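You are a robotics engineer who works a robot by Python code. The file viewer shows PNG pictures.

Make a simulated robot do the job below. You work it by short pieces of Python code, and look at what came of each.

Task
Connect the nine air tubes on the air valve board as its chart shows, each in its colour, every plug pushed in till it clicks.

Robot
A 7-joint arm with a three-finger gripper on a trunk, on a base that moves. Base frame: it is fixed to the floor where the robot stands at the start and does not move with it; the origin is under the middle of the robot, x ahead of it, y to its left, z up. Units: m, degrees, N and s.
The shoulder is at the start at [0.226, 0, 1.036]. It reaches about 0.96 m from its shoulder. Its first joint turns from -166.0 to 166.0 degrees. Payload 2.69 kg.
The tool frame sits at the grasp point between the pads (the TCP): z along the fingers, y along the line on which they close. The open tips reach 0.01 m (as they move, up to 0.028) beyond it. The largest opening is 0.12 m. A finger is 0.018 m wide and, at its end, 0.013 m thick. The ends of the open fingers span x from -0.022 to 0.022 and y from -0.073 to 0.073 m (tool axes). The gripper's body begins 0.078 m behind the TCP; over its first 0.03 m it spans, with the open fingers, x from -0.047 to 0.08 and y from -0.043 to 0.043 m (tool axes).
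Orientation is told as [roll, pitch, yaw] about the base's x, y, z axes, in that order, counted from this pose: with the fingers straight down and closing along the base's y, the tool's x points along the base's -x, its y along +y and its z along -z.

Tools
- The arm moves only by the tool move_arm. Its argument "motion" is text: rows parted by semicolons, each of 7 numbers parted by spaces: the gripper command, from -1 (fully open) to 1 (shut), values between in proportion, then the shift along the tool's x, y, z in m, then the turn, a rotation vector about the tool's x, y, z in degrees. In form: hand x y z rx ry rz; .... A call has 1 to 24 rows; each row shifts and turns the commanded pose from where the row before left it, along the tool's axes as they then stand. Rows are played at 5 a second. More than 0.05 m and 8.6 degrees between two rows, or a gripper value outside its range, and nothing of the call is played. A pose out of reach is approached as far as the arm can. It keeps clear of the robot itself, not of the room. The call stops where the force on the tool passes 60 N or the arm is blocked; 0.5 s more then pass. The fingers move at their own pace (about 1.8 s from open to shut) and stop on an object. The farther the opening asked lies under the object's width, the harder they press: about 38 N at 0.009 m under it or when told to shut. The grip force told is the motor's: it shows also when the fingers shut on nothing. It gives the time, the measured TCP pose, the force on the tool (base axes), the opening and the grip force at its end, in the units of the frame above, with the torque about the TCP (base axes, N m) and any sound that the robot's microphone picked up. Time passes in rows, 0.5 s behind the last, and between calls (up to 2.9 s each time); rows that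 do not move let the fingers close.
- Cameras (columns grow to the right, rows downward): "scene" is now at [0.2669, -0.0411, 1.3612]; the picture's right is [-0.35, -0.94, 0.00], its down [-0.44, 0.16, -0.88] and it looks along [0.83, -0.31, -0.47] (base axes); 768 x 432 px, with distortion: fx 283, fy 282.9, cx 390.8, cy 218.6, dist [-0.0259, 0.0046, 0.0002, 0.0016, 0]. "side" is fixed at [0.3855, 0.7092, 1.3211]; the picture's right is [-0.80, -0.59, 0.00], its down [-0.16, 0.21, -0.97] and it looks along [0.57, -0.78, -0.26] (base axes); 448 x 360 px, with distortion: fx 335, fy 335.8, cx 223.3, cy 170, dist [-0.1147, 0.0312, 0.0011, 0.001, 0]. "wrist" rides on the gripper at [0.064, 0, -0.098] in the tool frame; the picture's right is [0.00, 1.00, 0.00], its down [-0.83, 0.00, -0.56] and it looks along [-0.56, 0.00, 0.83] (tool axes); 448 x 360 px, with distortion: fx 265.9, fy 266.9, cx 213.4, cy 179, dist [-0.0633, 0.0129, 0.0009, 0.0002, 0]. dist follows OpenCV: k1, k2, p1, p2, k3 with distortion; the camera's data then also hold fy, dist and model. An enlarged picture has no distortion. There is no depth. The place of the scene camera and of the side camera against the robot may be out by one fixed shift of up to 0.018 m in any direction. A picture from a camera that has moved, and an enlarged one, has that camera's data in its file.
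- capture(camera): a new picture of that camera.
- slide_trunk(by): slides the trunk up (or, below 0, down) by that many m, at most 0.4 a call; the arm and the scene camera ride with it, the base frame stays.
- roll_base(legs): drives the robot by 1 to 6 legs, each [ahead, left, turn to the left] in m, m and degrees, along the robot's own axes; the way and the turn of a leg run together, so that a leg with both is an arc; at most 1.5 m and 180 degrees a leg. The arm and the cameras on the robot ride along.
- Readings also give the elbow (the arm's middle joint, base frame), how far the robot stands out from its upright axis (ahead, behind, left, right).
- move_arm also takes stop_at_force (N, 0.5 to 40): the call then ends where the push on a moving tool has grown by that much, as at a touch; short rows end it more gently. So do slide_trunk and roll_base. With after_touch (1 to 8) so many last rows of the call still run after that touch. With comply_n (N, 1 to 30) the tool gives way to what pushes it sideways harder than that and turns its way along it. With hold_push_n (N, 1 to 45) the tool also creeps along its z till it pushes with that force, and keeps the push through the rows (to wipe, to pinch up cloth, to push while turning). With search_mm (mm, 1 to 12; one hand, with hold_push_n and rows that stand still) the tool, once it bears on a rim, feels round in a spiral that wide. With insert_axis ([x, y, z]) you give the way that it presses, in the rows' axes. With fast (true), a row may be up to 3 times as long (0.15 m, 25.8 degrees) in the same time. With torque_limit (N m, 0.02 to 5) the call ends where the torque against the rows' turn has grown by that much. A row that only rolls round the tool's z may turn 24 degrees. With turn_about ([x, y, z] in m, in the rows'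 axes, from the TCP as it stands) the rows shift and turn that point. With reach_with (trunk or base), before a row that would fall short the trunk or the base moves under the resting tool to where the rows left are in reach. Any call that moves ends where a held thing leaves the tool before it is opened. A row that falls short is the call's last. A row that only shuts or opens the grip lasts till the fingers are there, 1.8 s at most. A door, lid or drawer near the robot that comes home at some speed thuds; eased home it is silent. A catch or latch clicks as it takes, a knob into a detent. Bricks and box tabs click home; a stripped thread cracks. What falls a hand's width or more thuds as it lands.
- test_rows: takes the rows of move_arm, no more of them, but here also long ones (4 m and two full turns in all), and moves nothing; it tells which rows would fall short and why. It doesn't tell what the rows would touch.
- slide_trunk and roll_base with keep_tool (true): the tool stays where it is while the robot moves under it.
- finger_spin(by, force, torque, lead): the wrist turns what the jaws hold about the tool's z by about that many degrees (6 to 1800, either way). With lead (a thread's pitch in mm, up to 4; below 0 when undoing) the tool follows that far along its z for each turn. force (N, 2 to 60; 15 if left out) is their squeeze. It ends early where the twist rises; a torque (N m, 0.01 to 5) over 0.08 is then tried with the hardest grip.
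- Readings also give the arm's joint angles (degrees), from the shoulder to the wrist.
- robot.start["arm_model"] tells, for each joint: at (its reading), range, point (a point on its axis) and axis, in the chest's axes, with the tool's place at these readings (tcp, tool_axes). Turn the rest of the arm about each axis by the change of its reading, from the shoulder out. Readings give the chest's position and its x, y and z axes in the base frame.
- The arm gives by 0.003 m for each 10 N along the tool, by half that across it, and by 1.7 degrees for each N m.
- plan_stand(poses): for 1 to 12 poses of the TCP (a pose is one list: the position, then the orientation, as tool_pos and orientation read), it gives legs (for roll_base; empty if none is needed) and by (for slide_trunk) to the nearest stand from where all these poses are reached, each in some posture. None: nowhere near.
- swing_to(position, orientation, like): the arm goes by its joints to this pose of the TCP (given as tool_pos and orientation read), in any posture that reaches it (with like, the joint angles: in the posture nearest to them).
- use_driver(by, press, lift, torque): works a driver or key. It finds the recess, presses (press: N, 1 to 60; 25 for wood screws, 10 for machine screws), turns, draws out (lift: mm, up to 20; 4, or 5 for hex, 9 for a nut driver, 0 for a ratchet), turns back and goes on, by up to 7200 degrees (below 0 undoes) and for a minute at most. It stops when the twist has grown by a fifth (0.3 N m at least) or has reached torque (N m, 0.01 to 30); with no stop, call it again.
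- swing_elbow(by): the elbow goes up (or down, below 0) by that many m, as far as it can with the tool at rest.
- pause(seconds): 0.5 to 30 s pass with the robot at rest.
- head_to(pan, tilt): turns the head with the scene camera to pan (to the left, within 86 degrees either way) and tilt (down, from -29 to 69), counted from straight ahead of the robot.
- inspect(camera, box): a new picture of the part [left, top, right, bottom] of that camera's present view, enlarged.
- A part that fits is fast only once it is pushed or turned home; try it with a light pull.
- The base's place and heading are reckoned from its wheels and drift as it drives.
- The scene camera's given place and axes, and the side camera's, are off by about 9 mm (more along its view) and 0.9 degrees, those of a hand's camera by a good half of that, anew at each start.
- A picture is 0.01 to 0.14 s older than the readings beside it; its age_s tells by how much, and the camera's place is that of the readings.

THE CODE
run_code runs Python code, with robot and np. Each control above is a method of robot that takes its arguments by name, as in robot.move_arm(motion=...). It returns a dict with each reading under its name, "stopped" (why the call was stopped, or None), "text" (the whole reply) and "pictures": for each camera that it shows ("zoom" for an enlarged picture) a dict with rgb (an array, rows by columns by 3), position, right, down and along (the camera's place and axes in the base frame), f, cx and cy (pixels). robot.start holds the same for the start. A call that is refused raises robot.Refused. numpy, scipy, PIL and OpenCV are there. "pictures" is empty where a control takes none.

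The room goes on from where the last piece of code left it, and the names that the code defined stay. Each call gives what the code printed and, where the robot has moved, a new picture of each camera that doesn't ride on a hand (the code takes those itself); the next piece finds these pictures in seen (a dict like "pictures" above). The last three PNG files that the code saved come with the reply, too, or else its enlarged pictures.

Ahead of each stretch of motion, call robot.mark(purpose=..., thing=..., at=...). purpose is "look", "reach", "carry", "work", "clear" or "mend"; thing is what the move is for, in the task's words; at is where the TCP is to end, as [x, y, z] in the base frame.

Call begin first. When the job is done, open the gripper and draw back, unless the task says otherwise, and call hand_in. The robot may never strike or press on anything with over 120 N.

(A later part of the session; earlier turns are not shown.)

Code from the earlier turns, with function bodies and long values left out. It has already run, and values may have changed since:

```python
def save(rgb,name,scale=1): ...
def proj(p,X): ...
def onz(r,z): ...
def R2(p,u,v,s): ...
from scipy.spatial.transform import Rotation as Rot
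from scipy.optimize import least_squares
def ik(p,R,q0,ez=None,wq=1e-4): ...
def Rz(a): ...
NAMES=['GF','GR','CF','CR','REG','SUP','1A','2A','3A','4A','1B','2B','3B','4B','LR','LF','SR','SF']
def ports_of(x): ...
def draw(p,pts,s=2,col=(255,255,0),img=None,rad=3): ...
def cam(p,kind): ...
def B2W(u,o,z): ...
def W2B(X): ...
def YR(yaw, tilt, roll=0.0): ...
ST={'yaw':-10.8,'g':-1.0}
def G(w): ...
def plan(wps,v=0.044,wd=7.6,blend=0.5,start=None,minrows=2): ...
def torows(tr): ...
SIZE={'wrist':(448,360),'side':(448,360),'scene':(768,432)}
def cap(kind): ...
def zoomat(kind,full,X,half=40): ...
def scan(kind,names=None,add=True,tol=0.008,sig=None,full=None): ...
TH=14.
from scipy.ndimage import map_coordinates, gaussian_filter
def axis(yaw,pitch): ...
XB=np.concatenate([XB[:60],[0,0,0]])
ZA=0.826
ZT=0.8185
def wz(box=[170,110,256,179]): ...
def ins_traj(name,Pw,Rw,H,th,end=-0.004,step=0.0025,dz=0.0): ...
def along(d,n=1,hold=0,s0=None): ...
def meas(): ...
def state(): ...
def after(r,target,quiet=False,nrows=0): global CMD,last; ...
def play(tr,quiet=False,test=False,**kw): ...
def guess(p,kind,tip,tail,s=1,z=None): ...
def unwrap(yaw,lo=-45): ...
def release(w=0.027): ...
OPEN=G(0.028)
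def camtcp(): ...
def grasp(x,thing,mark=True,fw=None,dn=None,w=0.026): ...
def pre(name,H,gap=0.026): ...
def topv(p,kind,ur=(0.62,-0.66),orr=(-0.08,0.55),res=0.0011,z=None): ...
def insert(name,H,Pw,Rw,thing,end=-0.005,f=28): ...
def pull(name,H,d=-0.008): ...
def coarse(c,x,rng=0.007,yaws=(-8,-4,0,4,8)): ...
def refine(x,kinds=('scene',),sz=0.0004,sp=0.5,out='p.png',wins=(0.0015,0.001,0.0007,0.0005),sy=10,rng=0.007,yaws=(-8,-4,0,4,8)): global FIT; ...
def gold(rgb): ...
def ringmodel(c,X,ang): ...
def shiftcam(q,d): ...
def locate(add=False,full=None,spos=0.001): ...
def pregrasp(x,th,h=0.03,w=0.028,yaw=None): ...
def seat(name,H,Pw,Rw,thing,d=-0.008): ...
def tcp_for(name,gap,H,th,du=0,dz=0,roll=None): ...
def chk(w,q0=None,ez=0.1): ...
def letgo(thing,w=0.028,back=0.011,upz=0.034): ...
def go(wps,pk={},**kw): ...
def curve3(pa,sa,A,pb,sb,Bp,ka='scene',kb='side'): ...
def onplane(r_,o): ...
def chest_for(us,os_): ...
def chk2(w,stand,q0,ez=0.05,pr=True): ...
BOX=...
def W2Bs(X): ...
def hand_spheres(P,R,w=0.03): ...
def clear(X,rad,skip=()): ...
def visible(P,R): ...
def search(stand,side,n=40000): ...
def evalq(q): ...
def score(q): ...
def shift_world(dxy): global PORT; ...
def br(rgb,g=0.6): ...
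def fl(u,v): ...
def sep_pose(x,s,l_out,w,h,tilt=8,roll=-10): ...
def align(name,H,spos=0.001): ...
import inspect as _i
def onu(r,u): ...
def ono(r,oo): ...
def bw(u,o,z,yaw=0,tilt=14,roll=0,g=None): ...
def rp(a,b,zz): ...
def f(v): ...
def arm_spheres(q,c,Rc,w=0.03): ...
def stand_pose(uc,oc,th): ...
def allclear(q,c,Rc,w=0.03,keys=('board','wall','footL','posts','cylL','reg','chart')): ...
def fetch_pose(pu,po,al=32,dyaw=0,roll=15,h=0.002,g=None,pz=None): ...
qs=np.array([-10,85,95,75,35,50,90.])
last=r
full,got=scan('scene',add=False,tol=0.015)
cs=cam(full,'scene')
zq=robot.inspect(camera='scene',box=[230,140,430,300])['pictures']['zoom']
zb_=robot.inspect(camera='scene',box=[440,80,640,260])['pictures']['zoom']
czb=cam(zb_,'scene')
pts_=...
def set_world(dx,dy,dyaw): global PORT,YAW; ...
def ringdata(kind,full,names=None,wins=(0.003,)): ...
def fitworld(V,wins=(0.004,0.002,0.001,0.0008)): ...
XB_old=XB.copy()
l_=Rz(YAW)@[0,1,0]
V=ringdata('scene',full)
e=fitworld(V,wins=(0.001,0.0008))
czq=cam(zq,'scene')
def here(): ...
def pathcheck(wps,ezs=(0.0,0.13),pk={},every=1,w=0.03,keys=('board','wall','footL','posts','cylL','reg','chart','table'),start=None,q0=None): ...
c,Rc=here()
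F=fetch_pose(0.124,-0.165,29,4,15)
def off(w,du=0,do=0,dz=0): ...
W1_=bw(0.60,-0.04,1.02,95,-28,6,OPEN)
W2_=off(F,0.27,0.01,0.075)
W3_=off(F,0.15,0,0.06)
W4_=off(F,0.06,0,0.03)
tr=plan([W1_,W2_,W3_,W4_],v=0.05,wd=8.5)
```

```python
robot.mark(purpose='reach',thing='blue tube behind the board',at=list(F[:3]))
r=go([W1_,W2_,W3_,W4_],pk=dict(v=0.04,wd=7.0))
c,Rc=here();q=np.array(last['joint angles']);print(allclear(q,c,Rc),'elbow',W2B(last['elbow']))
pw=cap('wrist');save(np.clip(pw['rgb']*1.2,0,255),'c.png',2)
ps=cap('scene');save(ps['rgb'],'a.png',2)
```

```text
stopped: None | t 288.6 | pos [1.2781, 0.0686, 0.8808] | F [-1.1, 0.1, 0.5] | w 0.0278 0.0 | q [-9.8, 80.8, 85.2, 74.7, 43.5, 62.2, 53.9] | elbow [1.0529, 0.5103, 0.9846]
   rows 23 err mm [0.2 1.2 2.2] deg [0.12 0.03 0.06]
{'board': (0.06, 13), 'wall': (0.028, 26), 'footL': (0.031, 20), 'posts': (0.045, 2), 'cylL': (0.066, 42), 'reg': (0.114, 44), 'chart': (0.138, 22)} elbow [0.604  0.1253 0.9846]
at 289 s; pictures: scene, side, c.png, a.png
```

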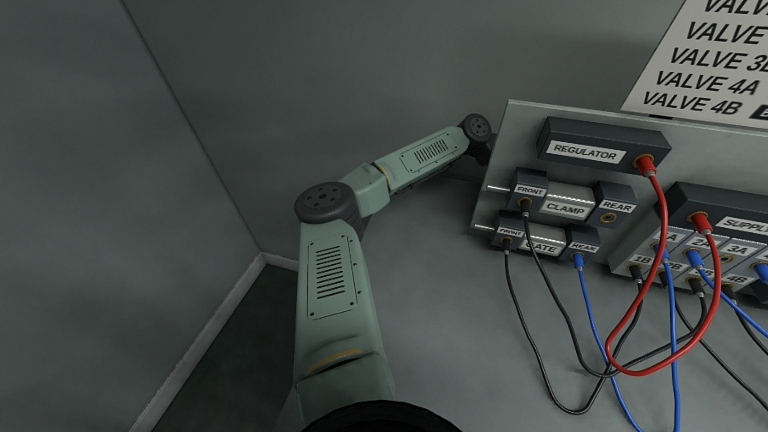

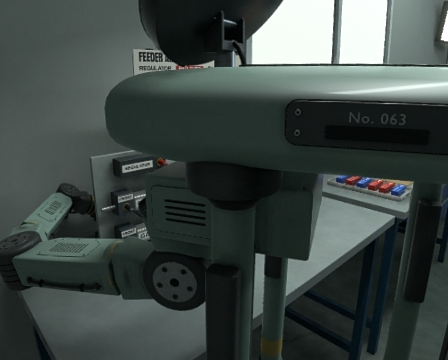

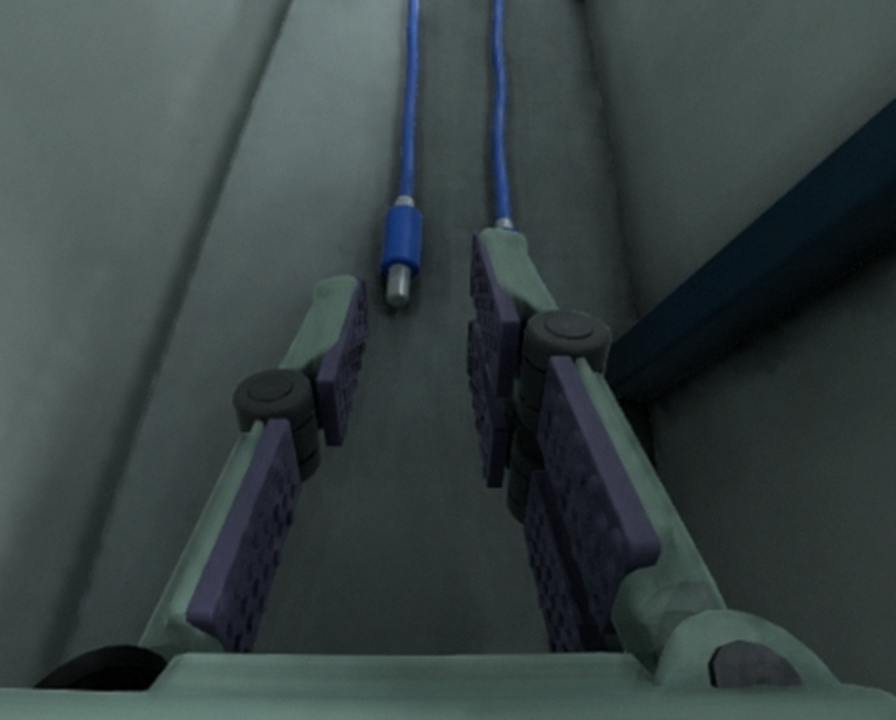

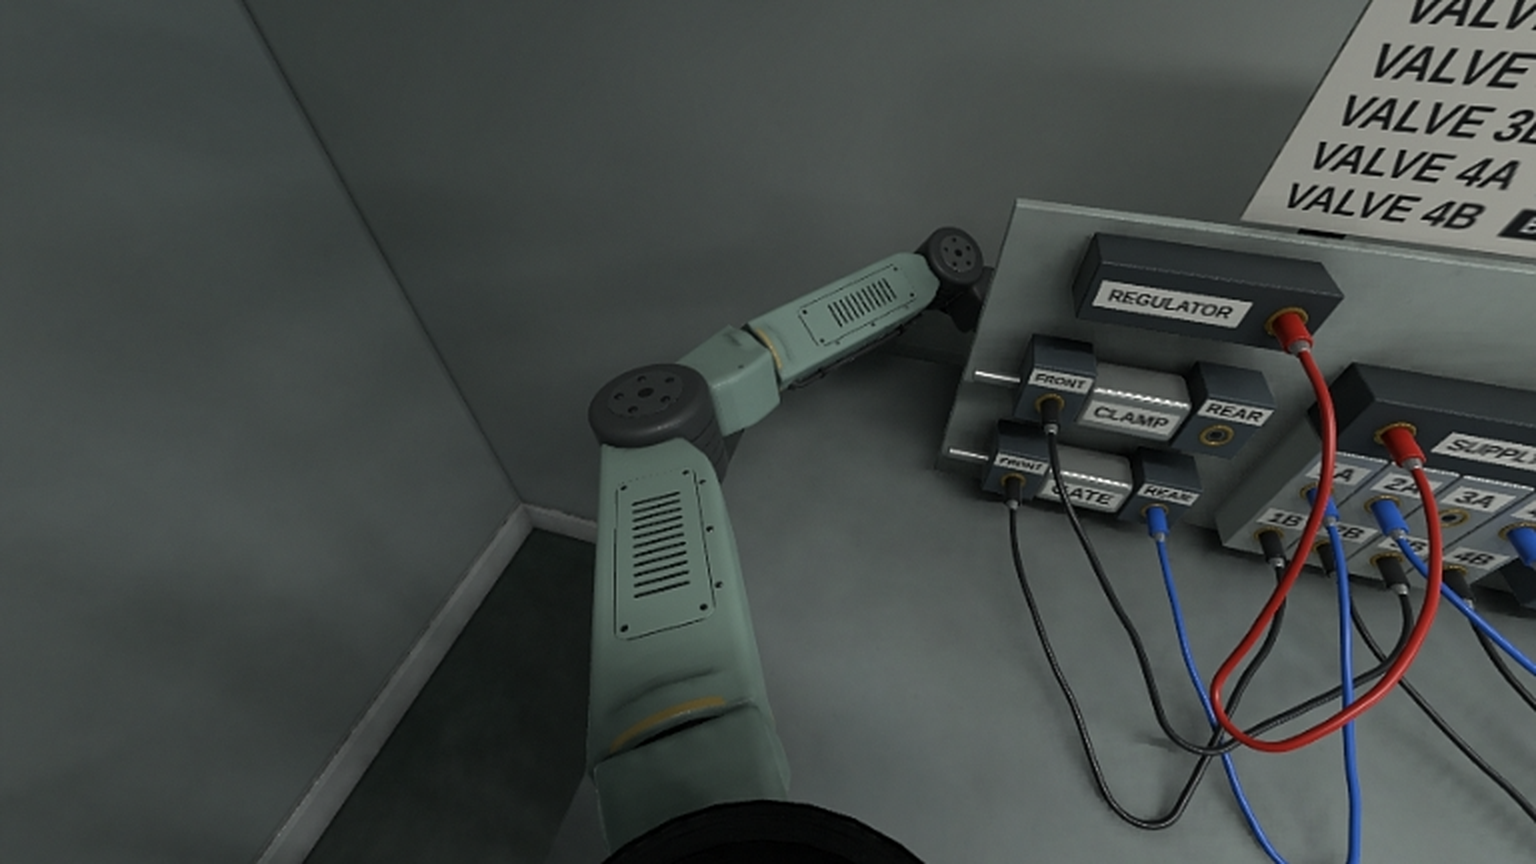

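```python
x0=guess(pw,'wrist',(398,303),(406,197),2);print(x0,W2B(x0[:3]))
x=refine(x0,('wrist',),sz=0.003,sp=0.5);print(x,W2B(x[:3]),x[3]-YAW)
print('near plug tail',W2B(onz(R2(cam(pw,'wrist'),505,220,2),ZA)))
print(state(),camtcp())
zt_=wz([140,90,290,260]);save(np.clip(zt_['rgb']*1.4,0,255),'a.png',2)
```

```text
[ 1.2636  0.001   0.826  82.4476  0.    ] [ 0.1364 -0.1665  0.826 ]
  plug [ 1.2641  0.0026  0.8265 82.1818 -0.0787] board(u,o) [ 0.1381 -0.1668] {'inl': 0.98, 'found': [np.float64(1.0)], 'med': 0.051, 'ok': True} moved mm [0.5 1.6 0.5]
[ 1.2641  0.0026  0.8265 82.1818 -0.0787] [ 0.1381 -0.1668  0.8265] 91.68476964734089
near plug tail [ 0.098  -0.1235  0.826 ]
[  1.278    0.068    0.8797  84.5583 -60.9838  15.0283   0.5333] [  1.2763   0.0687   0.8797  84.8735 -60.9927  15.2962   0.5333]
at 289 s; pictures: p.png, a.png
```

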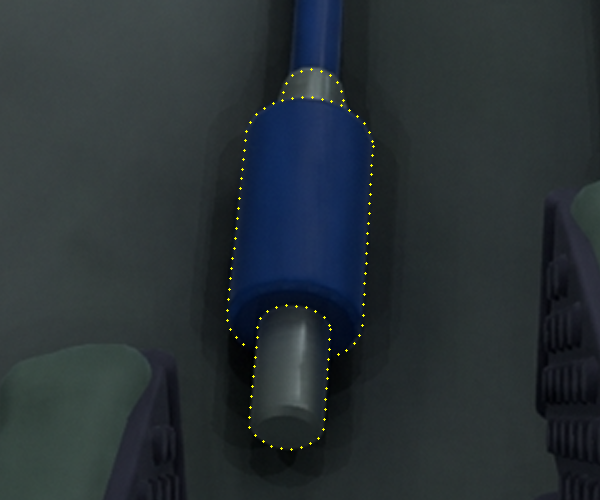

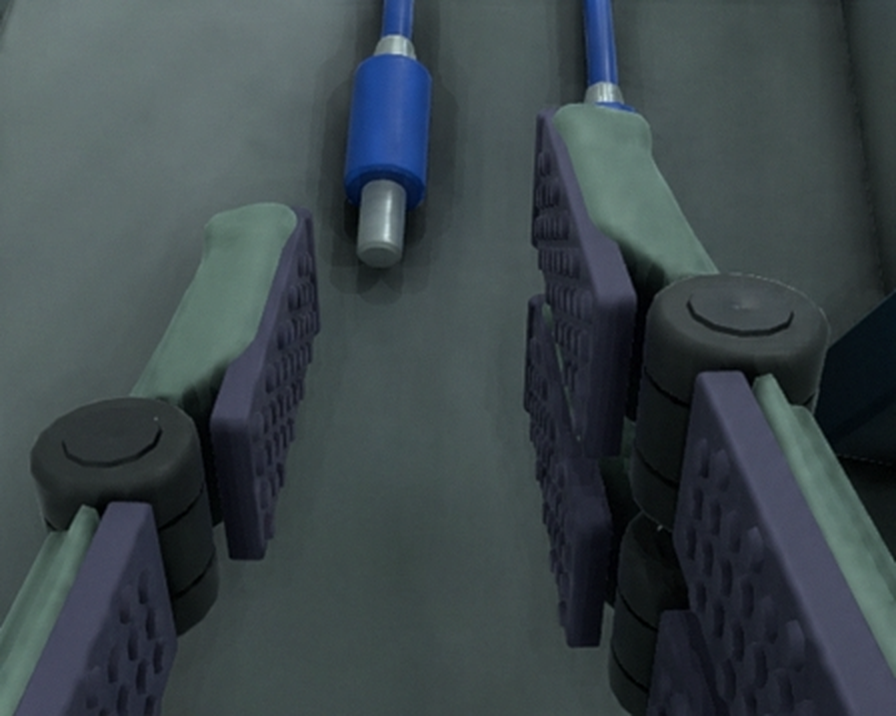

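```python
b=W2B(x[:3]);F=fetch_pose(b[0]-0.017,b[1]+0.0005,30,5.5,18,h=0.0018,g=G(0.026),pz=0.8262)
s0=camtcp();wa=off(F,0.014,0,0.011)
pathcheck([wa,F],ezs=(-0.07,-0.04,0.0),pk=dict(v=0.012,wd=4),start=s0)
robot.mark(purpose='reach',thing='blue tube behind the board',at=list(F[:3]))
tr=plan([wa,F],start=s0,v=0.012,wd=4);tr[1:,6]=ST['g']
r=play(tr,test=True)
c,Rc=here();q=np.array(last['joint angles']);print(allclear(q,c,Rc),'elbow',W2B(last['elbow']))
x2=refine(x,('wrist',),sz=0.003,sp=0.5);ct=camtcp();R_=YR(*ct[3:6])
ax=axis(x2[3],0);print('plug front in tool',np.round(R_.T@(x2[:3]-ct[:3])*1000,1),'sleeve rear',np.round(R_.T@(x2[:3]-ax*0.028-ct[:3])*1000,1))
for nm,p in [('single',[-0.009,-0.014,0.0278]),('single out',[-0.009,-0.027,0.0278]),('lower',[-0.022,0.014,0.0278]),('lower shut',[-0.022,0.0075,0.0278])]:
    print(nm,np.round((W2B(ct[:3]+R_@p)-W2B(x2[:3]))*1000,1))
pw=cap('wrist');save(np.clip(pw['rgb']*1.3,0,255),'c.png',2)
```

```text
ez -0.07 rows 8 {'board': (0.016, 41, 8), 'wall': (0.022, 26, 5), 'footL': (0.023, 20, 3), 'posts': (0.039, 13, 6), 'cylL': (0.022, 40, 8), 'table': (-0.008, 0, 8)} end q [-2. 78. 86. 71. 46. 58. 50.] max err 0.0 elbow [0.56 0.11 0.97] wrist [ 0.348 -0.188  0.96 ]
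  ez -0.04 rows 8 {'board': (0.017, 41, 8), 'wall': (0.022, 26, 5), 'footL': (0.023, 20, 3), 'posts': (0.039, 13, 6), 'cylL': (0.024, 40, 8), 'table': (-0.008, 0, 8)} end q [-2. 84. 94. 71. 35. 55. 55.] max err 0.0 elbow [0.56 0.1  1.  ] wrist [ 0.348 -0.188  0.96 ]
  ez 0.0 rows 8 {'board': (0.017, 41, 8), 'wall': (0.022, 26, 5), 'footL': (0.023, 20, 3), 'posts': (0.039, 13, 6), 'cylL': (0.023, 40, 8), 'table': (-0.008, 0, 8)} end q [ -1.  91. 105.  71.  20.  51.  64.] max err 0.0 elbow [0.56 0.1  1.04] wrist [ 0.348 -0.188  0.96 ]
stopped: None | t 290.4 | pos [1.271, 0.0032, 0.8494] | F [-0.4, -0.9, -1.0] | w 0.0278 0.0 | q [-1.7, 79.0, 86.7, 70.0, 44.6, 58.3, 51.4] | elbow [1.067, 0.4603, 0.974]
   rows 8 err mm [ 1.6 -1.8  0.9] deg [-0.64 -0.32 -0.17]
{'board': (0.016, 41), 'wall': (0.019, 26), 'footL': (0.035, 21), 'posts': (0.041, 13), 'cylL': (0.022, 40), 'reg': (0.092, 41), 'chart': (0.166, 22)} elbow [0.557  0.1032 0.974 ]
  plug [ 1.2649  0.0018  0.8283 82.0809 -0.1397] board(u,o) [ 0.1374 -0.1677] {'inl': 0.99, 'found': [np.float64(1.0)], 'med': 0.04, 'ok': True} moved mm [ 0.8 -0.8  1.8]
plug front in tool [-19.   -0.8  13.3] sleeve rear [-5.6  0.9 37.8]
single [-16.3 -14.5  -2.7]
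single out [-15.2 -26.8  -6.7]
lower [-12.6  16.   -4.8]
lower shut [-12.    9.9  -6.8]
at 290 s; pictures: scene, side, p.png, c.png
```

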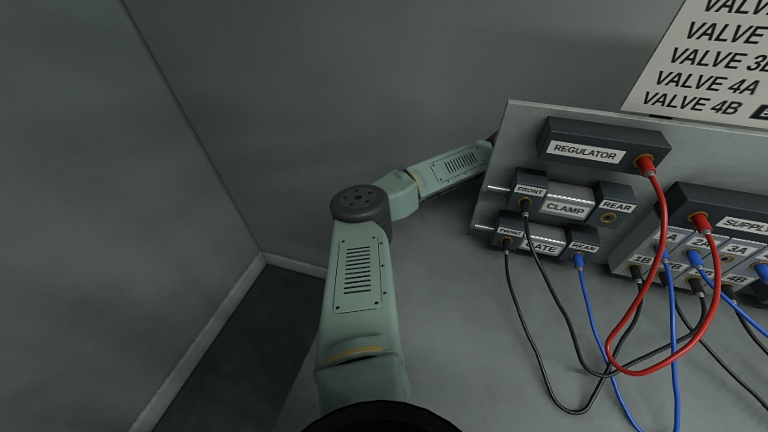

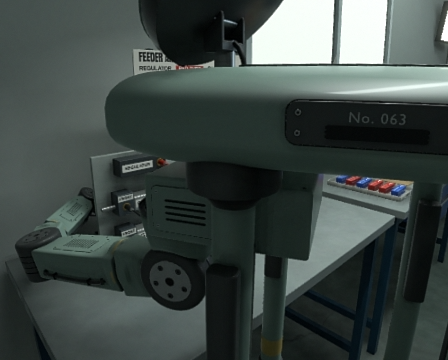

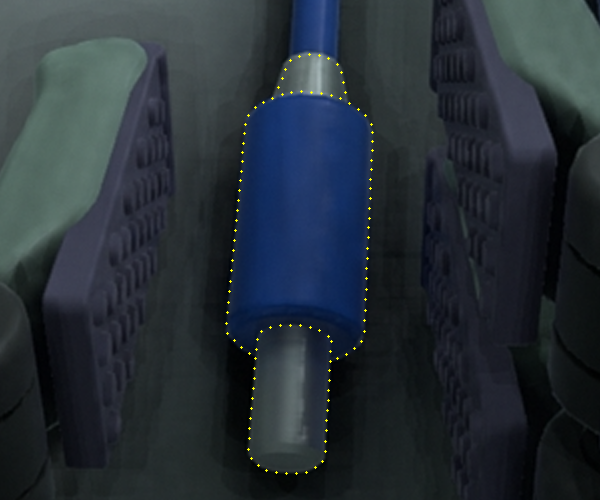

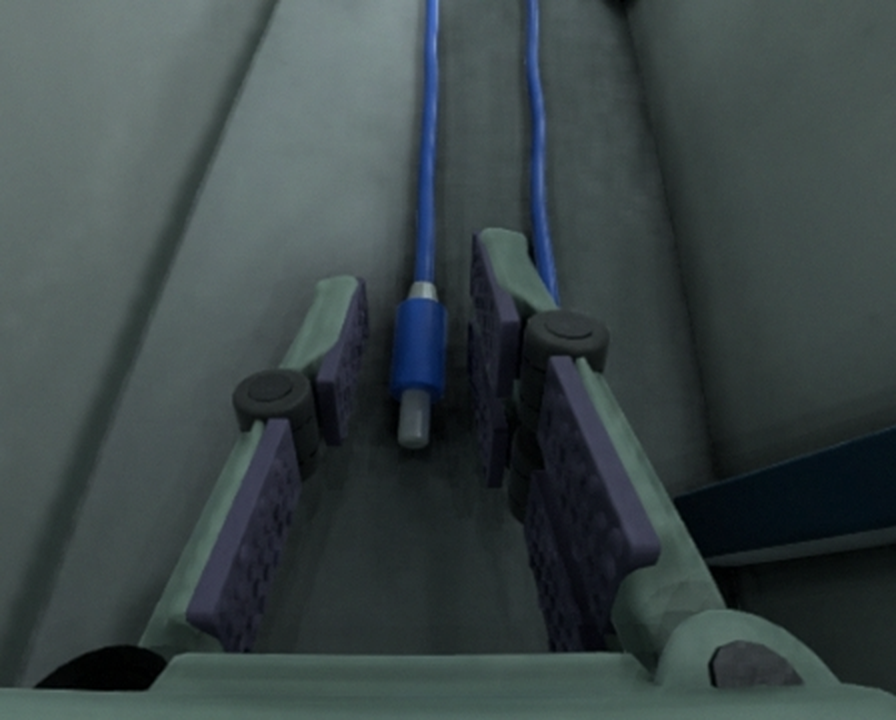

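```python
s0=state();a=s0.copy();a[6]=G(0.009)
r=play(np.vstack([s0,a]))
x3=refine(x2,('wrist',),sz=0.003,sp=5);ct=camtcp();R_=YR(*ct[3:6])
ax=axis(x3[3],x3[4]);print('plug front in tool',np.round(R_.T@(x3[:3]-ct[:3])*1000,1),'sleeve rear',np.round(R_.T@(x3[:3]-ax*0.028-ct[:3])*1000,1))
O1=off(F,0.03,0,0.03);O2=off(F,0.15,0.0,0.062);O3=off(F,0.29,0.015,0.062)
bo=np.array([0.515,-0.075])
LAY=fetch_pose(bo[0],bo[1],30,28,18,h=0.0018,g=ST['g'],pz=0.8275)
O4=off(LAY,0,0,0.03)
for w in (O1,O2,O3,O4): w[6]=ST['g']
pathcheck([O1,O2,O3,O4,LAY],ezs=(-0.07,0.0,0.08),pk=dict(v=0.03,wd=6))
tr=plan([O1,O2,O3,O4,LAY],v=0.03,wd=6);print(len(tr),robot.test_rows(motion='; '.join(torows(tr)[:24]))['text'][:300])
```

```text
stopped: None | t 291.2 | pos [1.2711, 0.0034, 0.8494] | F [0.1, -0.6, 0.0] | w 0.0139 17.1 | q [-1.7, 79.0, 86.7, 70.0, 44.6, 58.3, 51.4] | elbow [1.067, 0.4603, 0.974]
   > mean force: [-0.25, -0.12, 0.16]
   rows 1 err mm [ 0.9 -0.7  0.4] deg [-0.32 -0.16 -0.09]
  plug [ 1.2659  0.0016  0.828  81.2139 -0.4391] board(u,o) [ 0.1374 -0.1687] {'inl': 0.94, 'found': [np.float64(1.0)], 'med': 0.069, 'ok': True} moved mm [ 1.  -0.2 -0.4]
plug front in tool [-18.9  -1.8  13.6] sleeve rear [-5.5  0.3 38. ]
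  ez -0.07 rows 18 {'board': (0.022, 41, 1), 'wall': (0.02, 26, 1), 'footL': (0.021, 0, 7), 'posts': (0.04, 13, 1), 'cylL': (0.029, 40, 1), 'table': (-0.006, 0, 18)} end q [-56.  79.  91.  93.  43.  65.  55.] max err 0.0 elbow [0.76 0.35 0.97] wrist [ 0.733 -0.009  0.962]
  ez 0.0 rows 18 {'board': (0.024, 41, 1), 'wall': (0.02, 26, 1), 'footL': (0.021, 0, 7), 'posts': (0.04, 13, 1), 'cylL': (0.03, 40, 1), 'table': (-0.006, 0, 18)} end q [-54.  91. 102.  93.  25.  58.  67.] max err 0.0 elbow [0.77 0.34 1.04] wrist [ 0.733 -0.009  0.962]
  ez 0.08 rows 18 {'board': (0.014, 40, 1), 'wall': (0.02, 26, 1), 'footL': (0.021, 0, 7), 'posts': (0.04, 13, 1), 'cylL': (0.02, 39, 1), 'table': (-0.006, 0, 18)} end q [-49. 105. 118.  93.   1.  55.  85.] max err 0.0 elbow [0.75 0.32 1.12] wrist [ 0.733 -0.009  0.962]
19 every row is in reach
at 291 s; pictures: scene, side, p.png
```

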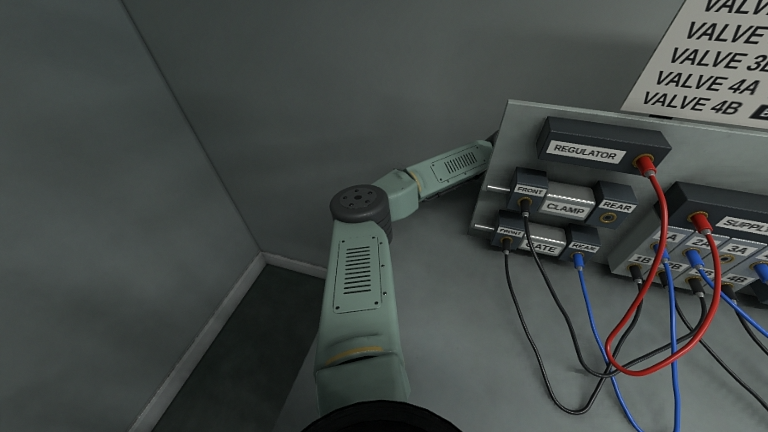

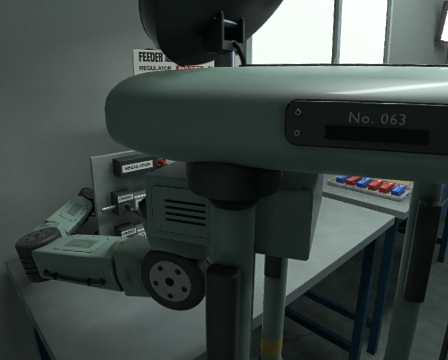

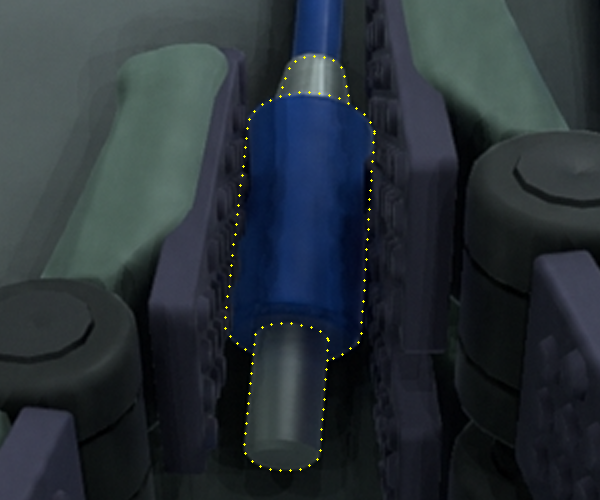

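```python
robot.mark(purpose='carry',thing='blue tube out from behind the board',at=list(LAY[:3]))
r=go([O1,O2,O3,O4],pk=dict(v=0.028,wd=6))
pw=cap('wrist');save(np.clip(pw['rgb']*1.2,0,255),'c.png',2)
zs_=robot.inspect(camera='scene',box=[350,130,550,290])['pictures']['zoom'];save(zs_['rgb'],'a.png',1.6)
```

```text
stopped: None | t 295.2 | pos [1.237, 0.4096, 0.8821] | F [-0.1, -0.6, -0.3] | w 0.0139 17.5 | q [-55.6, 79.8, 86.8, 93.9, 43.0, 67.6, 51.4] | elbow [0.859, 0.706, 0.9737]
   rows 18 err mm [ 0.5 -0.7  2.3] deg [-0.37  0.06  0.21]
at 295 s; pictures: scene, side, c.png, a.png
```

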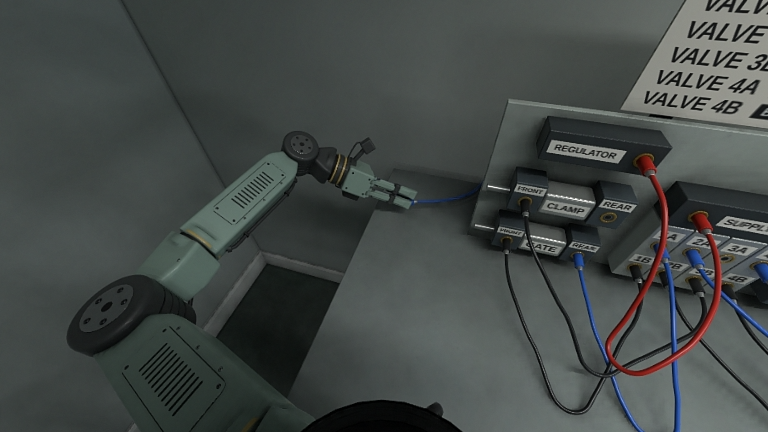

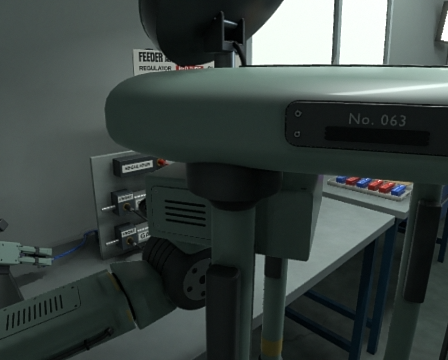

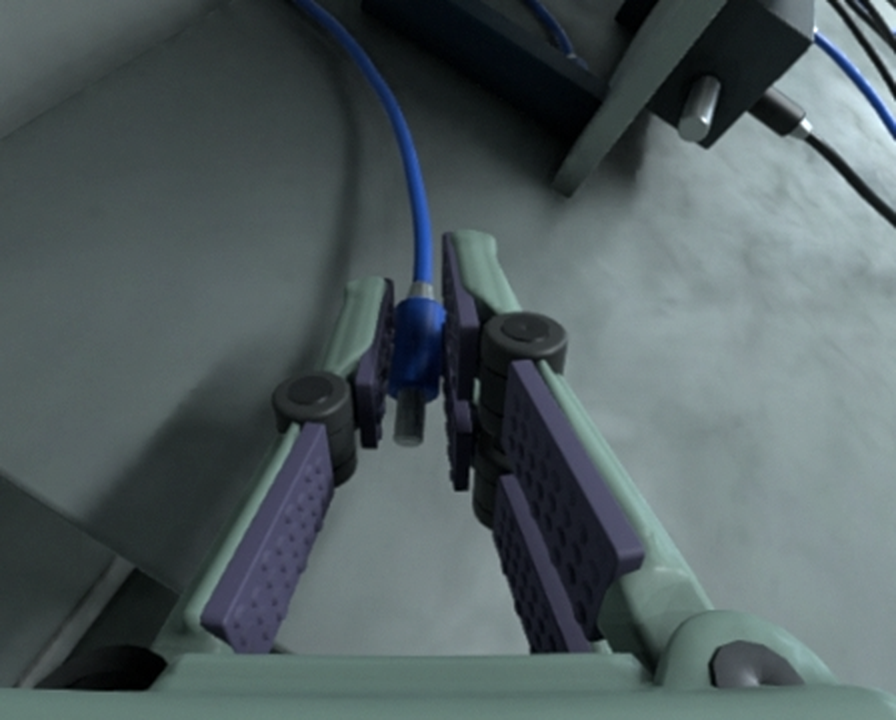

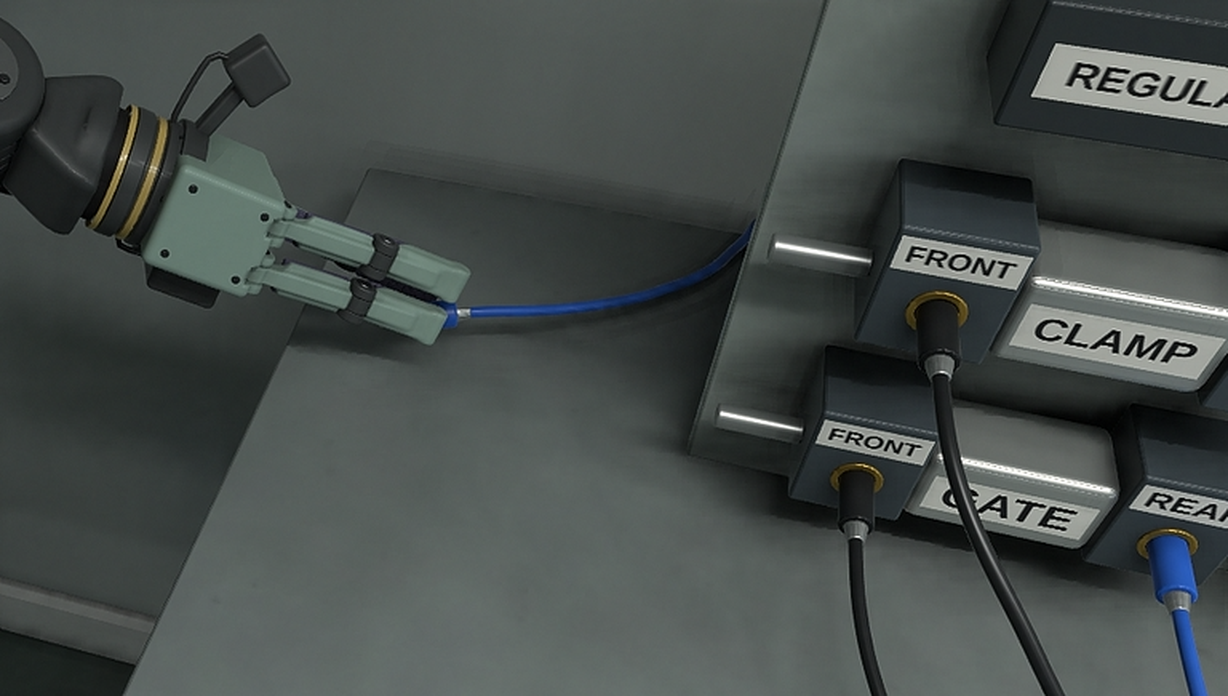

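```python
LAY[2]=0.8492;LAY[6]=ST['g']
r=go([LAY],pk=dict(v=0.014,wd=5))
s0=state();a=s0.copy();a[6]=OPEN
r=play(np.vstack([s0,a]))
ct=camtcp();R_=YR(*ct[3:6]);xg=np.r_[ct[:3]+R_@[-0.0189,-0.0018,0.0136],ct[3]-4.5,0]
x=refine(xg,('wrist',),sz=0.002,sp=3);print(x,W2B(x[:3]),x[3]-YAW)
pw=cap('wrist');save(np.clip(pw['rgb']*1.2,0,255),'c.png',2)
```

```text
stopped: None | t 296.4 | pos [1.2377, 0.4117, 0.8499] | F [0.1, 0.7, 1.6] | w 0.0139 17.3 | q [-56.1, 77.0, 88.9, 93.4, 45.1, 66.4, 53.8] | elbow [0.8532, 0.7042, 0.956]
   rows 4 err mm [1.2 1.4 0.7] deg [ 0.16 -0.14 -0.28]
stopped: None | t 297.2 | pos [1.2371, 0.4106, 0.8488] | F [-1.0, -0.6, 0.1] | w 0.0274 0.1 | q [-56.0, 77.2, 89.0, 93.6, 45.4, 66.2, 53.6] | elbow [0.8552, 0.7028, 0.9593]
   > mean force: [-0.19, 0.12, 1.03]
   rows 1 err mm [ 0.  -0.4 -0.8] deg [ 0.39  0.43 -0.4 ]
  plug [  1.2298   0.4073   0.8271 105.8284  -0.864 ] board(u,o) [ 0.5316 -0.0661] {'inl': 1.0, 'found': [np.float64(1.0)], 'med': 0.05, 'ok': True} moved mm [-1.  -0.9  0.6]
[  1.2298   0.4073   0.8271 105.8284  -0.864 ] [ 0.5316 -0.0661  0.8271] 115.33141572074481
at 297 s; pictures: scene, side, p.png, c.png
```

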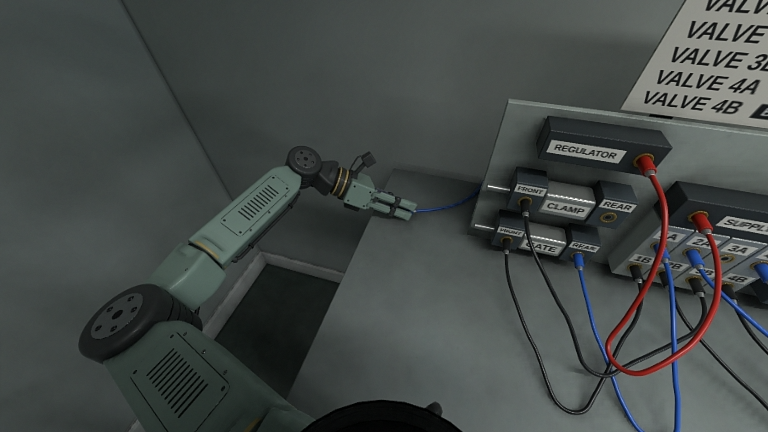

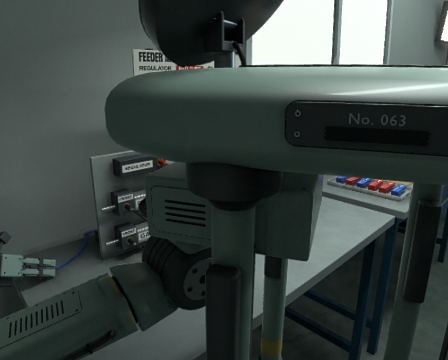

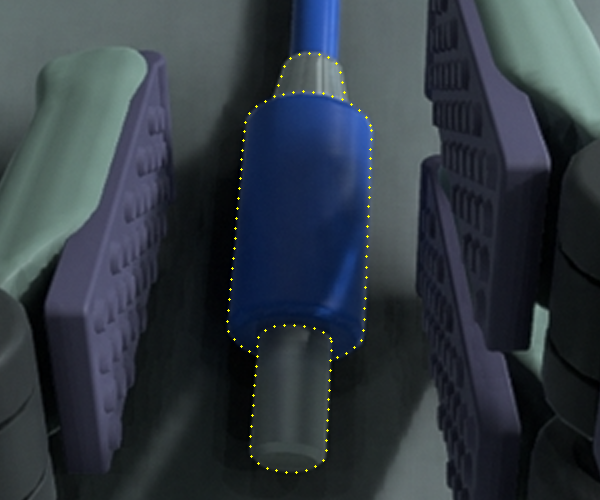

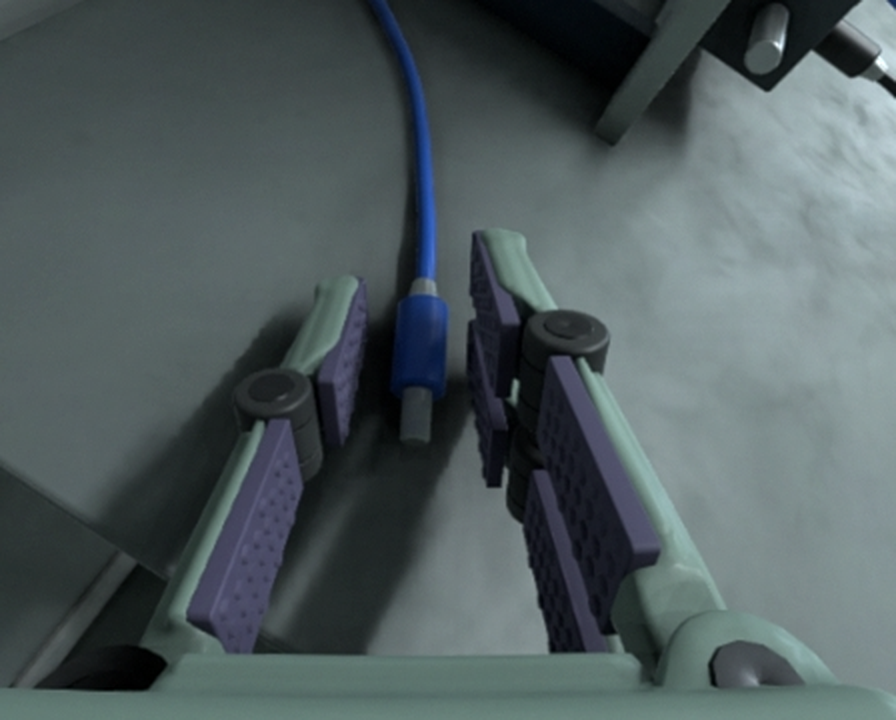

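```python
x[4]=0;x[2]=ZA
w=pregrasp(x,TH,h=0.025);s0=state()
u1=s0.copy();u1[:3]+=Rz(s0[3])@Rot.from_euler('x',14,degrees=True).as_matrix()@[0,0,0.024];u1[4]+=9;u1[5]-=2
pathcheck([u1,w],ezs=(-0.05,0.05,0.12))
robot.mark(purpose='reach',thing='blue tube first plug',at=list(w[:3]))
r=go([u1,w],pk=dict(v=0.018,wd=7.6))
x=refine(x,('wrist',),sz=0.001,sp=3);print(x,W2B(x[:3]),x[3]-YAW)
pw=cap('wrist');save(np.clip(pw['rgb']*1.2,0,255),'c.png',2)
```

```text
ez -0.05 rows 12 {'board': (0.042, 26, 12), 'table': (0.001, 0, 1)} end q [-23.  88.  78.  95.  96. 115.  22.] max err 0.0 elbow [0.67 0.17 1.03] wrist [ 0.454 -0.103  1.105]
  ez 0.05 rows 12 {'board': (0.042, 26, 12), 'table': (0.001, 0, 1)} end q [-25.  98.  87.  95.  87. 105.  22.] max err 0.0 elbow [0.68 0.18 1.09] wrist [ 0.454 -0.103  1.105]
  ez 0.12 rows 12 {'board': (0.042, 26, 12), 'table': (0.001, 0, 1)} end q [-24. 110.  99.  95.  76.  93.  24.] max err 0.0 elbow [0.66 0.19 1.16] wrist [ 0.454 -0.103  1.105]
stopped: None | t 300.1 | pos [1.2379, 0.3801, 0.8772] | F [0.1, -0.7, -1.3] | w 0.0274 0.1 | q [-23.7, 111.9, 100.7, 94.8, 74.4, 91.2, 24.4] | elbow [0.9964, 0.5739, 1.1647]
   rows 12 err mm [0.3 0.4 0.2] deg [-0.   0.2  0.1]
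  plug [  1.2305   0.4056   0.8262 105.7955   0.0368] board(u,o) [ 0.53   -0.0671] {'inl': 0.94, 'found': [np.float64(0.88)], 'med': 0.042, 'ok': True} moved mm [ 0.8 -1.7  0.2]
[  1.2305   0.4056   0.8262 105.7955   0.0368] [ 0.53   -0.0671  0.8262] 115.29847414342802
at 300 s; pictures: scene, side, p.png, c.png
```

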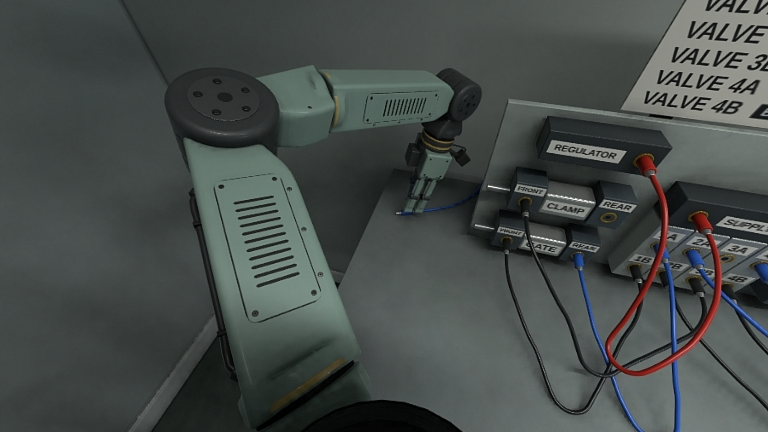

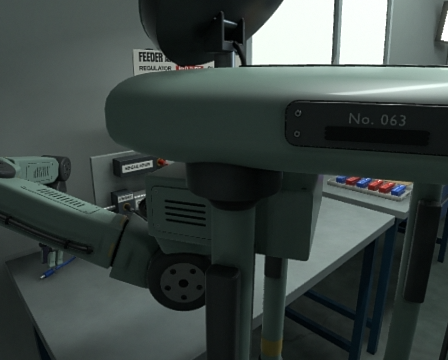

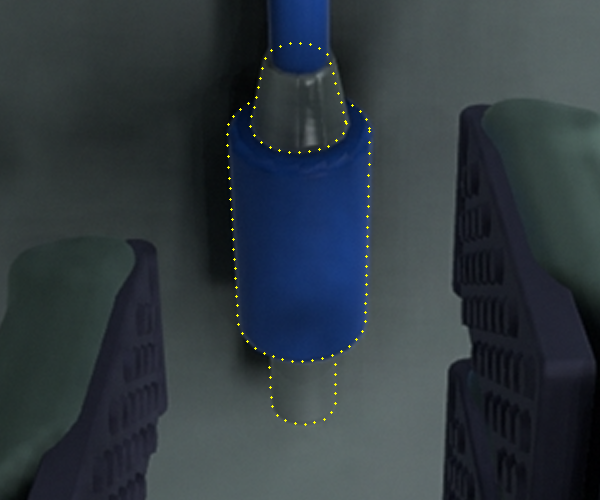

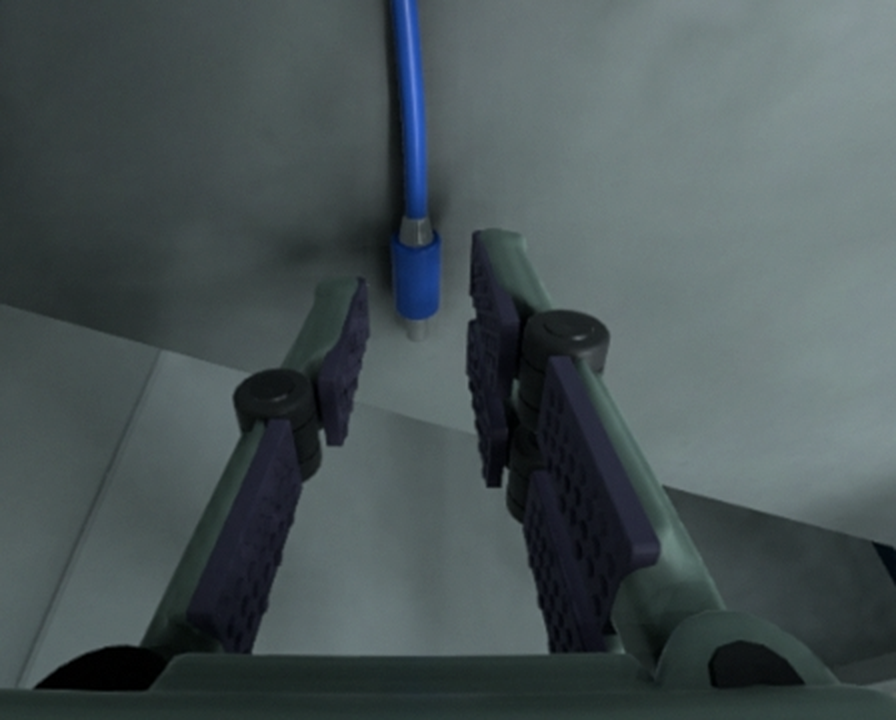

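```python
x[4]=0
H=grasp(x,'blue tube first plug',fw=0.030)
assert 0.0125<last['width']<0.016
ROLL=-45
wp=pre('CR',H);print(wp,W2B(wp[:3]))
lift=state();lift[2]+=0.07
A_=bw(0.61,-0.08,1.08,95,22,0);B_=bw(0.71,-0.05,1.21,55,35,0);C_=bw(0.58,0.17,1.17,15,35,-20)
pathcheck([lift,A_,B_],ezs=(0.12,0.2))
tr=plan([lift,A_,B_]);print(len(tr),robot.test_rows(motion='; '.join(torows(tr)[:24]))['text'][:300])
D_=off(wp,0.07,0.09,0.04)
tr=plan([lift,A_,B_,C_,D_,wp],v=0.1,wd=16);print(len(tr),robot.test_rows(motion='; '.join(torows(tr)[:24]))['text'][:300])
pathcheck([lift,A_,B_,C_,D_,wp],ezs=(0.0,0.12,0.2))
```

```text
cam-implied minus cmd mm [-0.2 -2.2  1.2]
stopped: None | t 301.8 | pos [1.2389, 0.3788, 0.8516] | F [-0.5, -0.5, 1.0] | w 0.0141 35.7 | q [-23.5, 110.0, 102.4, 95.7, 76.5, 88.8, 23.4] | elbow [0.9995, 0.576, 1.1536]
   > mean force: [-0.86, -0.02, 1.51]
   rows 5 err mm [ 0.2  2.1 -0.6] deg [-0.12 -0.4  -0.1 ]
  in hand [ 0.0294 -0.0001 -0.0256  0.1557  0.0483] {'inl': 0.87, 'found': [np.float64(0.66)], 'med': 0.072}
[  1.0533   0.0887   1.0015  -9.7232  14.1557 -44.9998   0.9333] [0.1883 0.0554 1.0015]
  ez 0.12 rows 13 {'board': (0.041, 26, 1), 'table': (0.021, 6, 1)} end q [-43. 111.  54.  86. 105. 115. 115.] max err 0.0 elbow [0.72 0.29 1.19] wrist [0.599 0.027 1.403]
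  ez 0.2 rows 13 {'board': (0.041, 26, 1), 'table': (0.021, 6, 1)} end q [-50. 121.  64.  86.  93. 104. 113.] max err 0.0 elbow [0.7  0.33 1.24] wrist [0.599 0.027 1.403]
14 every row is in reach
15 every row is in reach
  ez 0.0 rows 29 {'board': (0.041, 26, 1), 'cylL': (0.025, 2, 29), 'reg': (0.026, 20, 29), 'table': (0.021, 6, 1)} end q [-25.  88.  66. 134.  85.  63.  90.] max err 0.0001 elbow [0.68 0.18 1.04] wrist [0.35  0.112 1.163]
  ez 0.12 rows 29 {'board': (0.041, 26, 1), 'cylL': (0.025, 2, 29), 'reg': (0.026, 20, 29), 'table': (0.021, 6, 1)} end q [-32. 108.  74. 134.  73.  42.  95.] max err 0.0 elbow [0.69 0.23 1.16] wrist [0.35  0.112 1.163]
  ez 0.2 rows 29 {'board': (0.041, 26, 1), 'cylL': (0.025, 2, 29), 'reg': (0.026, 20, 29), 'table': (0.021, 6, 1)} end q [-36. 123.  79. 134.  57.  28. 106.] max err 0.0 elbow [0.67 0.26 1.24] wrist [0.35  0.112 1.163]
at 302 s; pictures: scene, side, h.png
```

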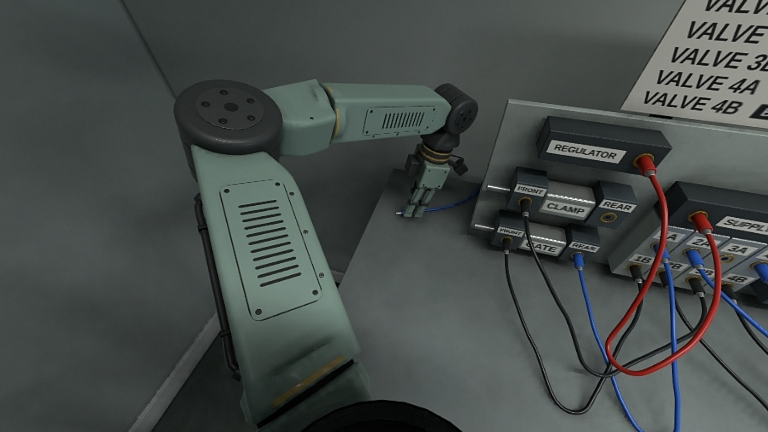

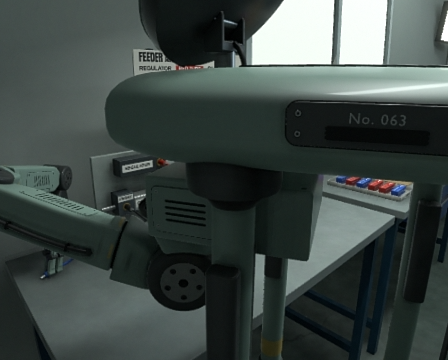

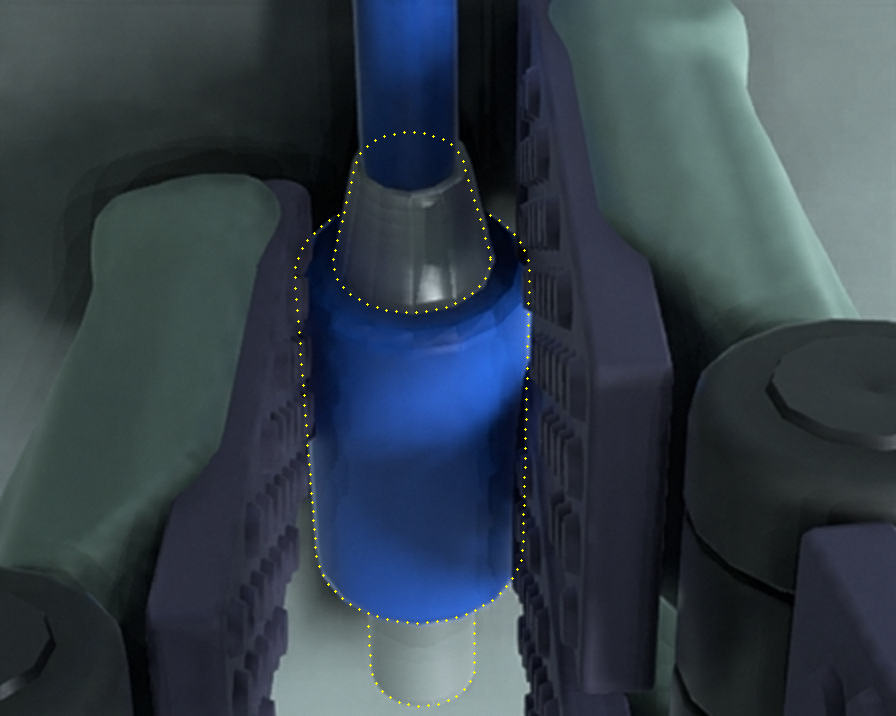

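```python
robot.mark(purpose='carry',thing='blue tube out from behind the board',at=list(B_[:3]))
r=go([lift,A_,B_],pk=dict(v=0.032,wd=6))
ps=cap('scene');save(ps['rgb'],'a.png',2)
pw=cap('wrist');save(np.clip(pw['rgb']*1.2,0,255),'c.png',2)
```

```text
stopped: None | t 305.7 | pos [1.2438, 0.5876, 1.2097] | F [0.0, -0.5, -0.3] | w 0.0145 36.5 | q [-50.0, 121.0, 63.6, 86.3, 93.0, 103.6, 113.3] | elbow [0.8674, 0.6417, 1.2365]
   rows 17 err mm [ 0.5  1.7 -0.3] deg [-0.2  0.1  0. ]
at 307 s; pictures: scene, side, a.png, c.png
```

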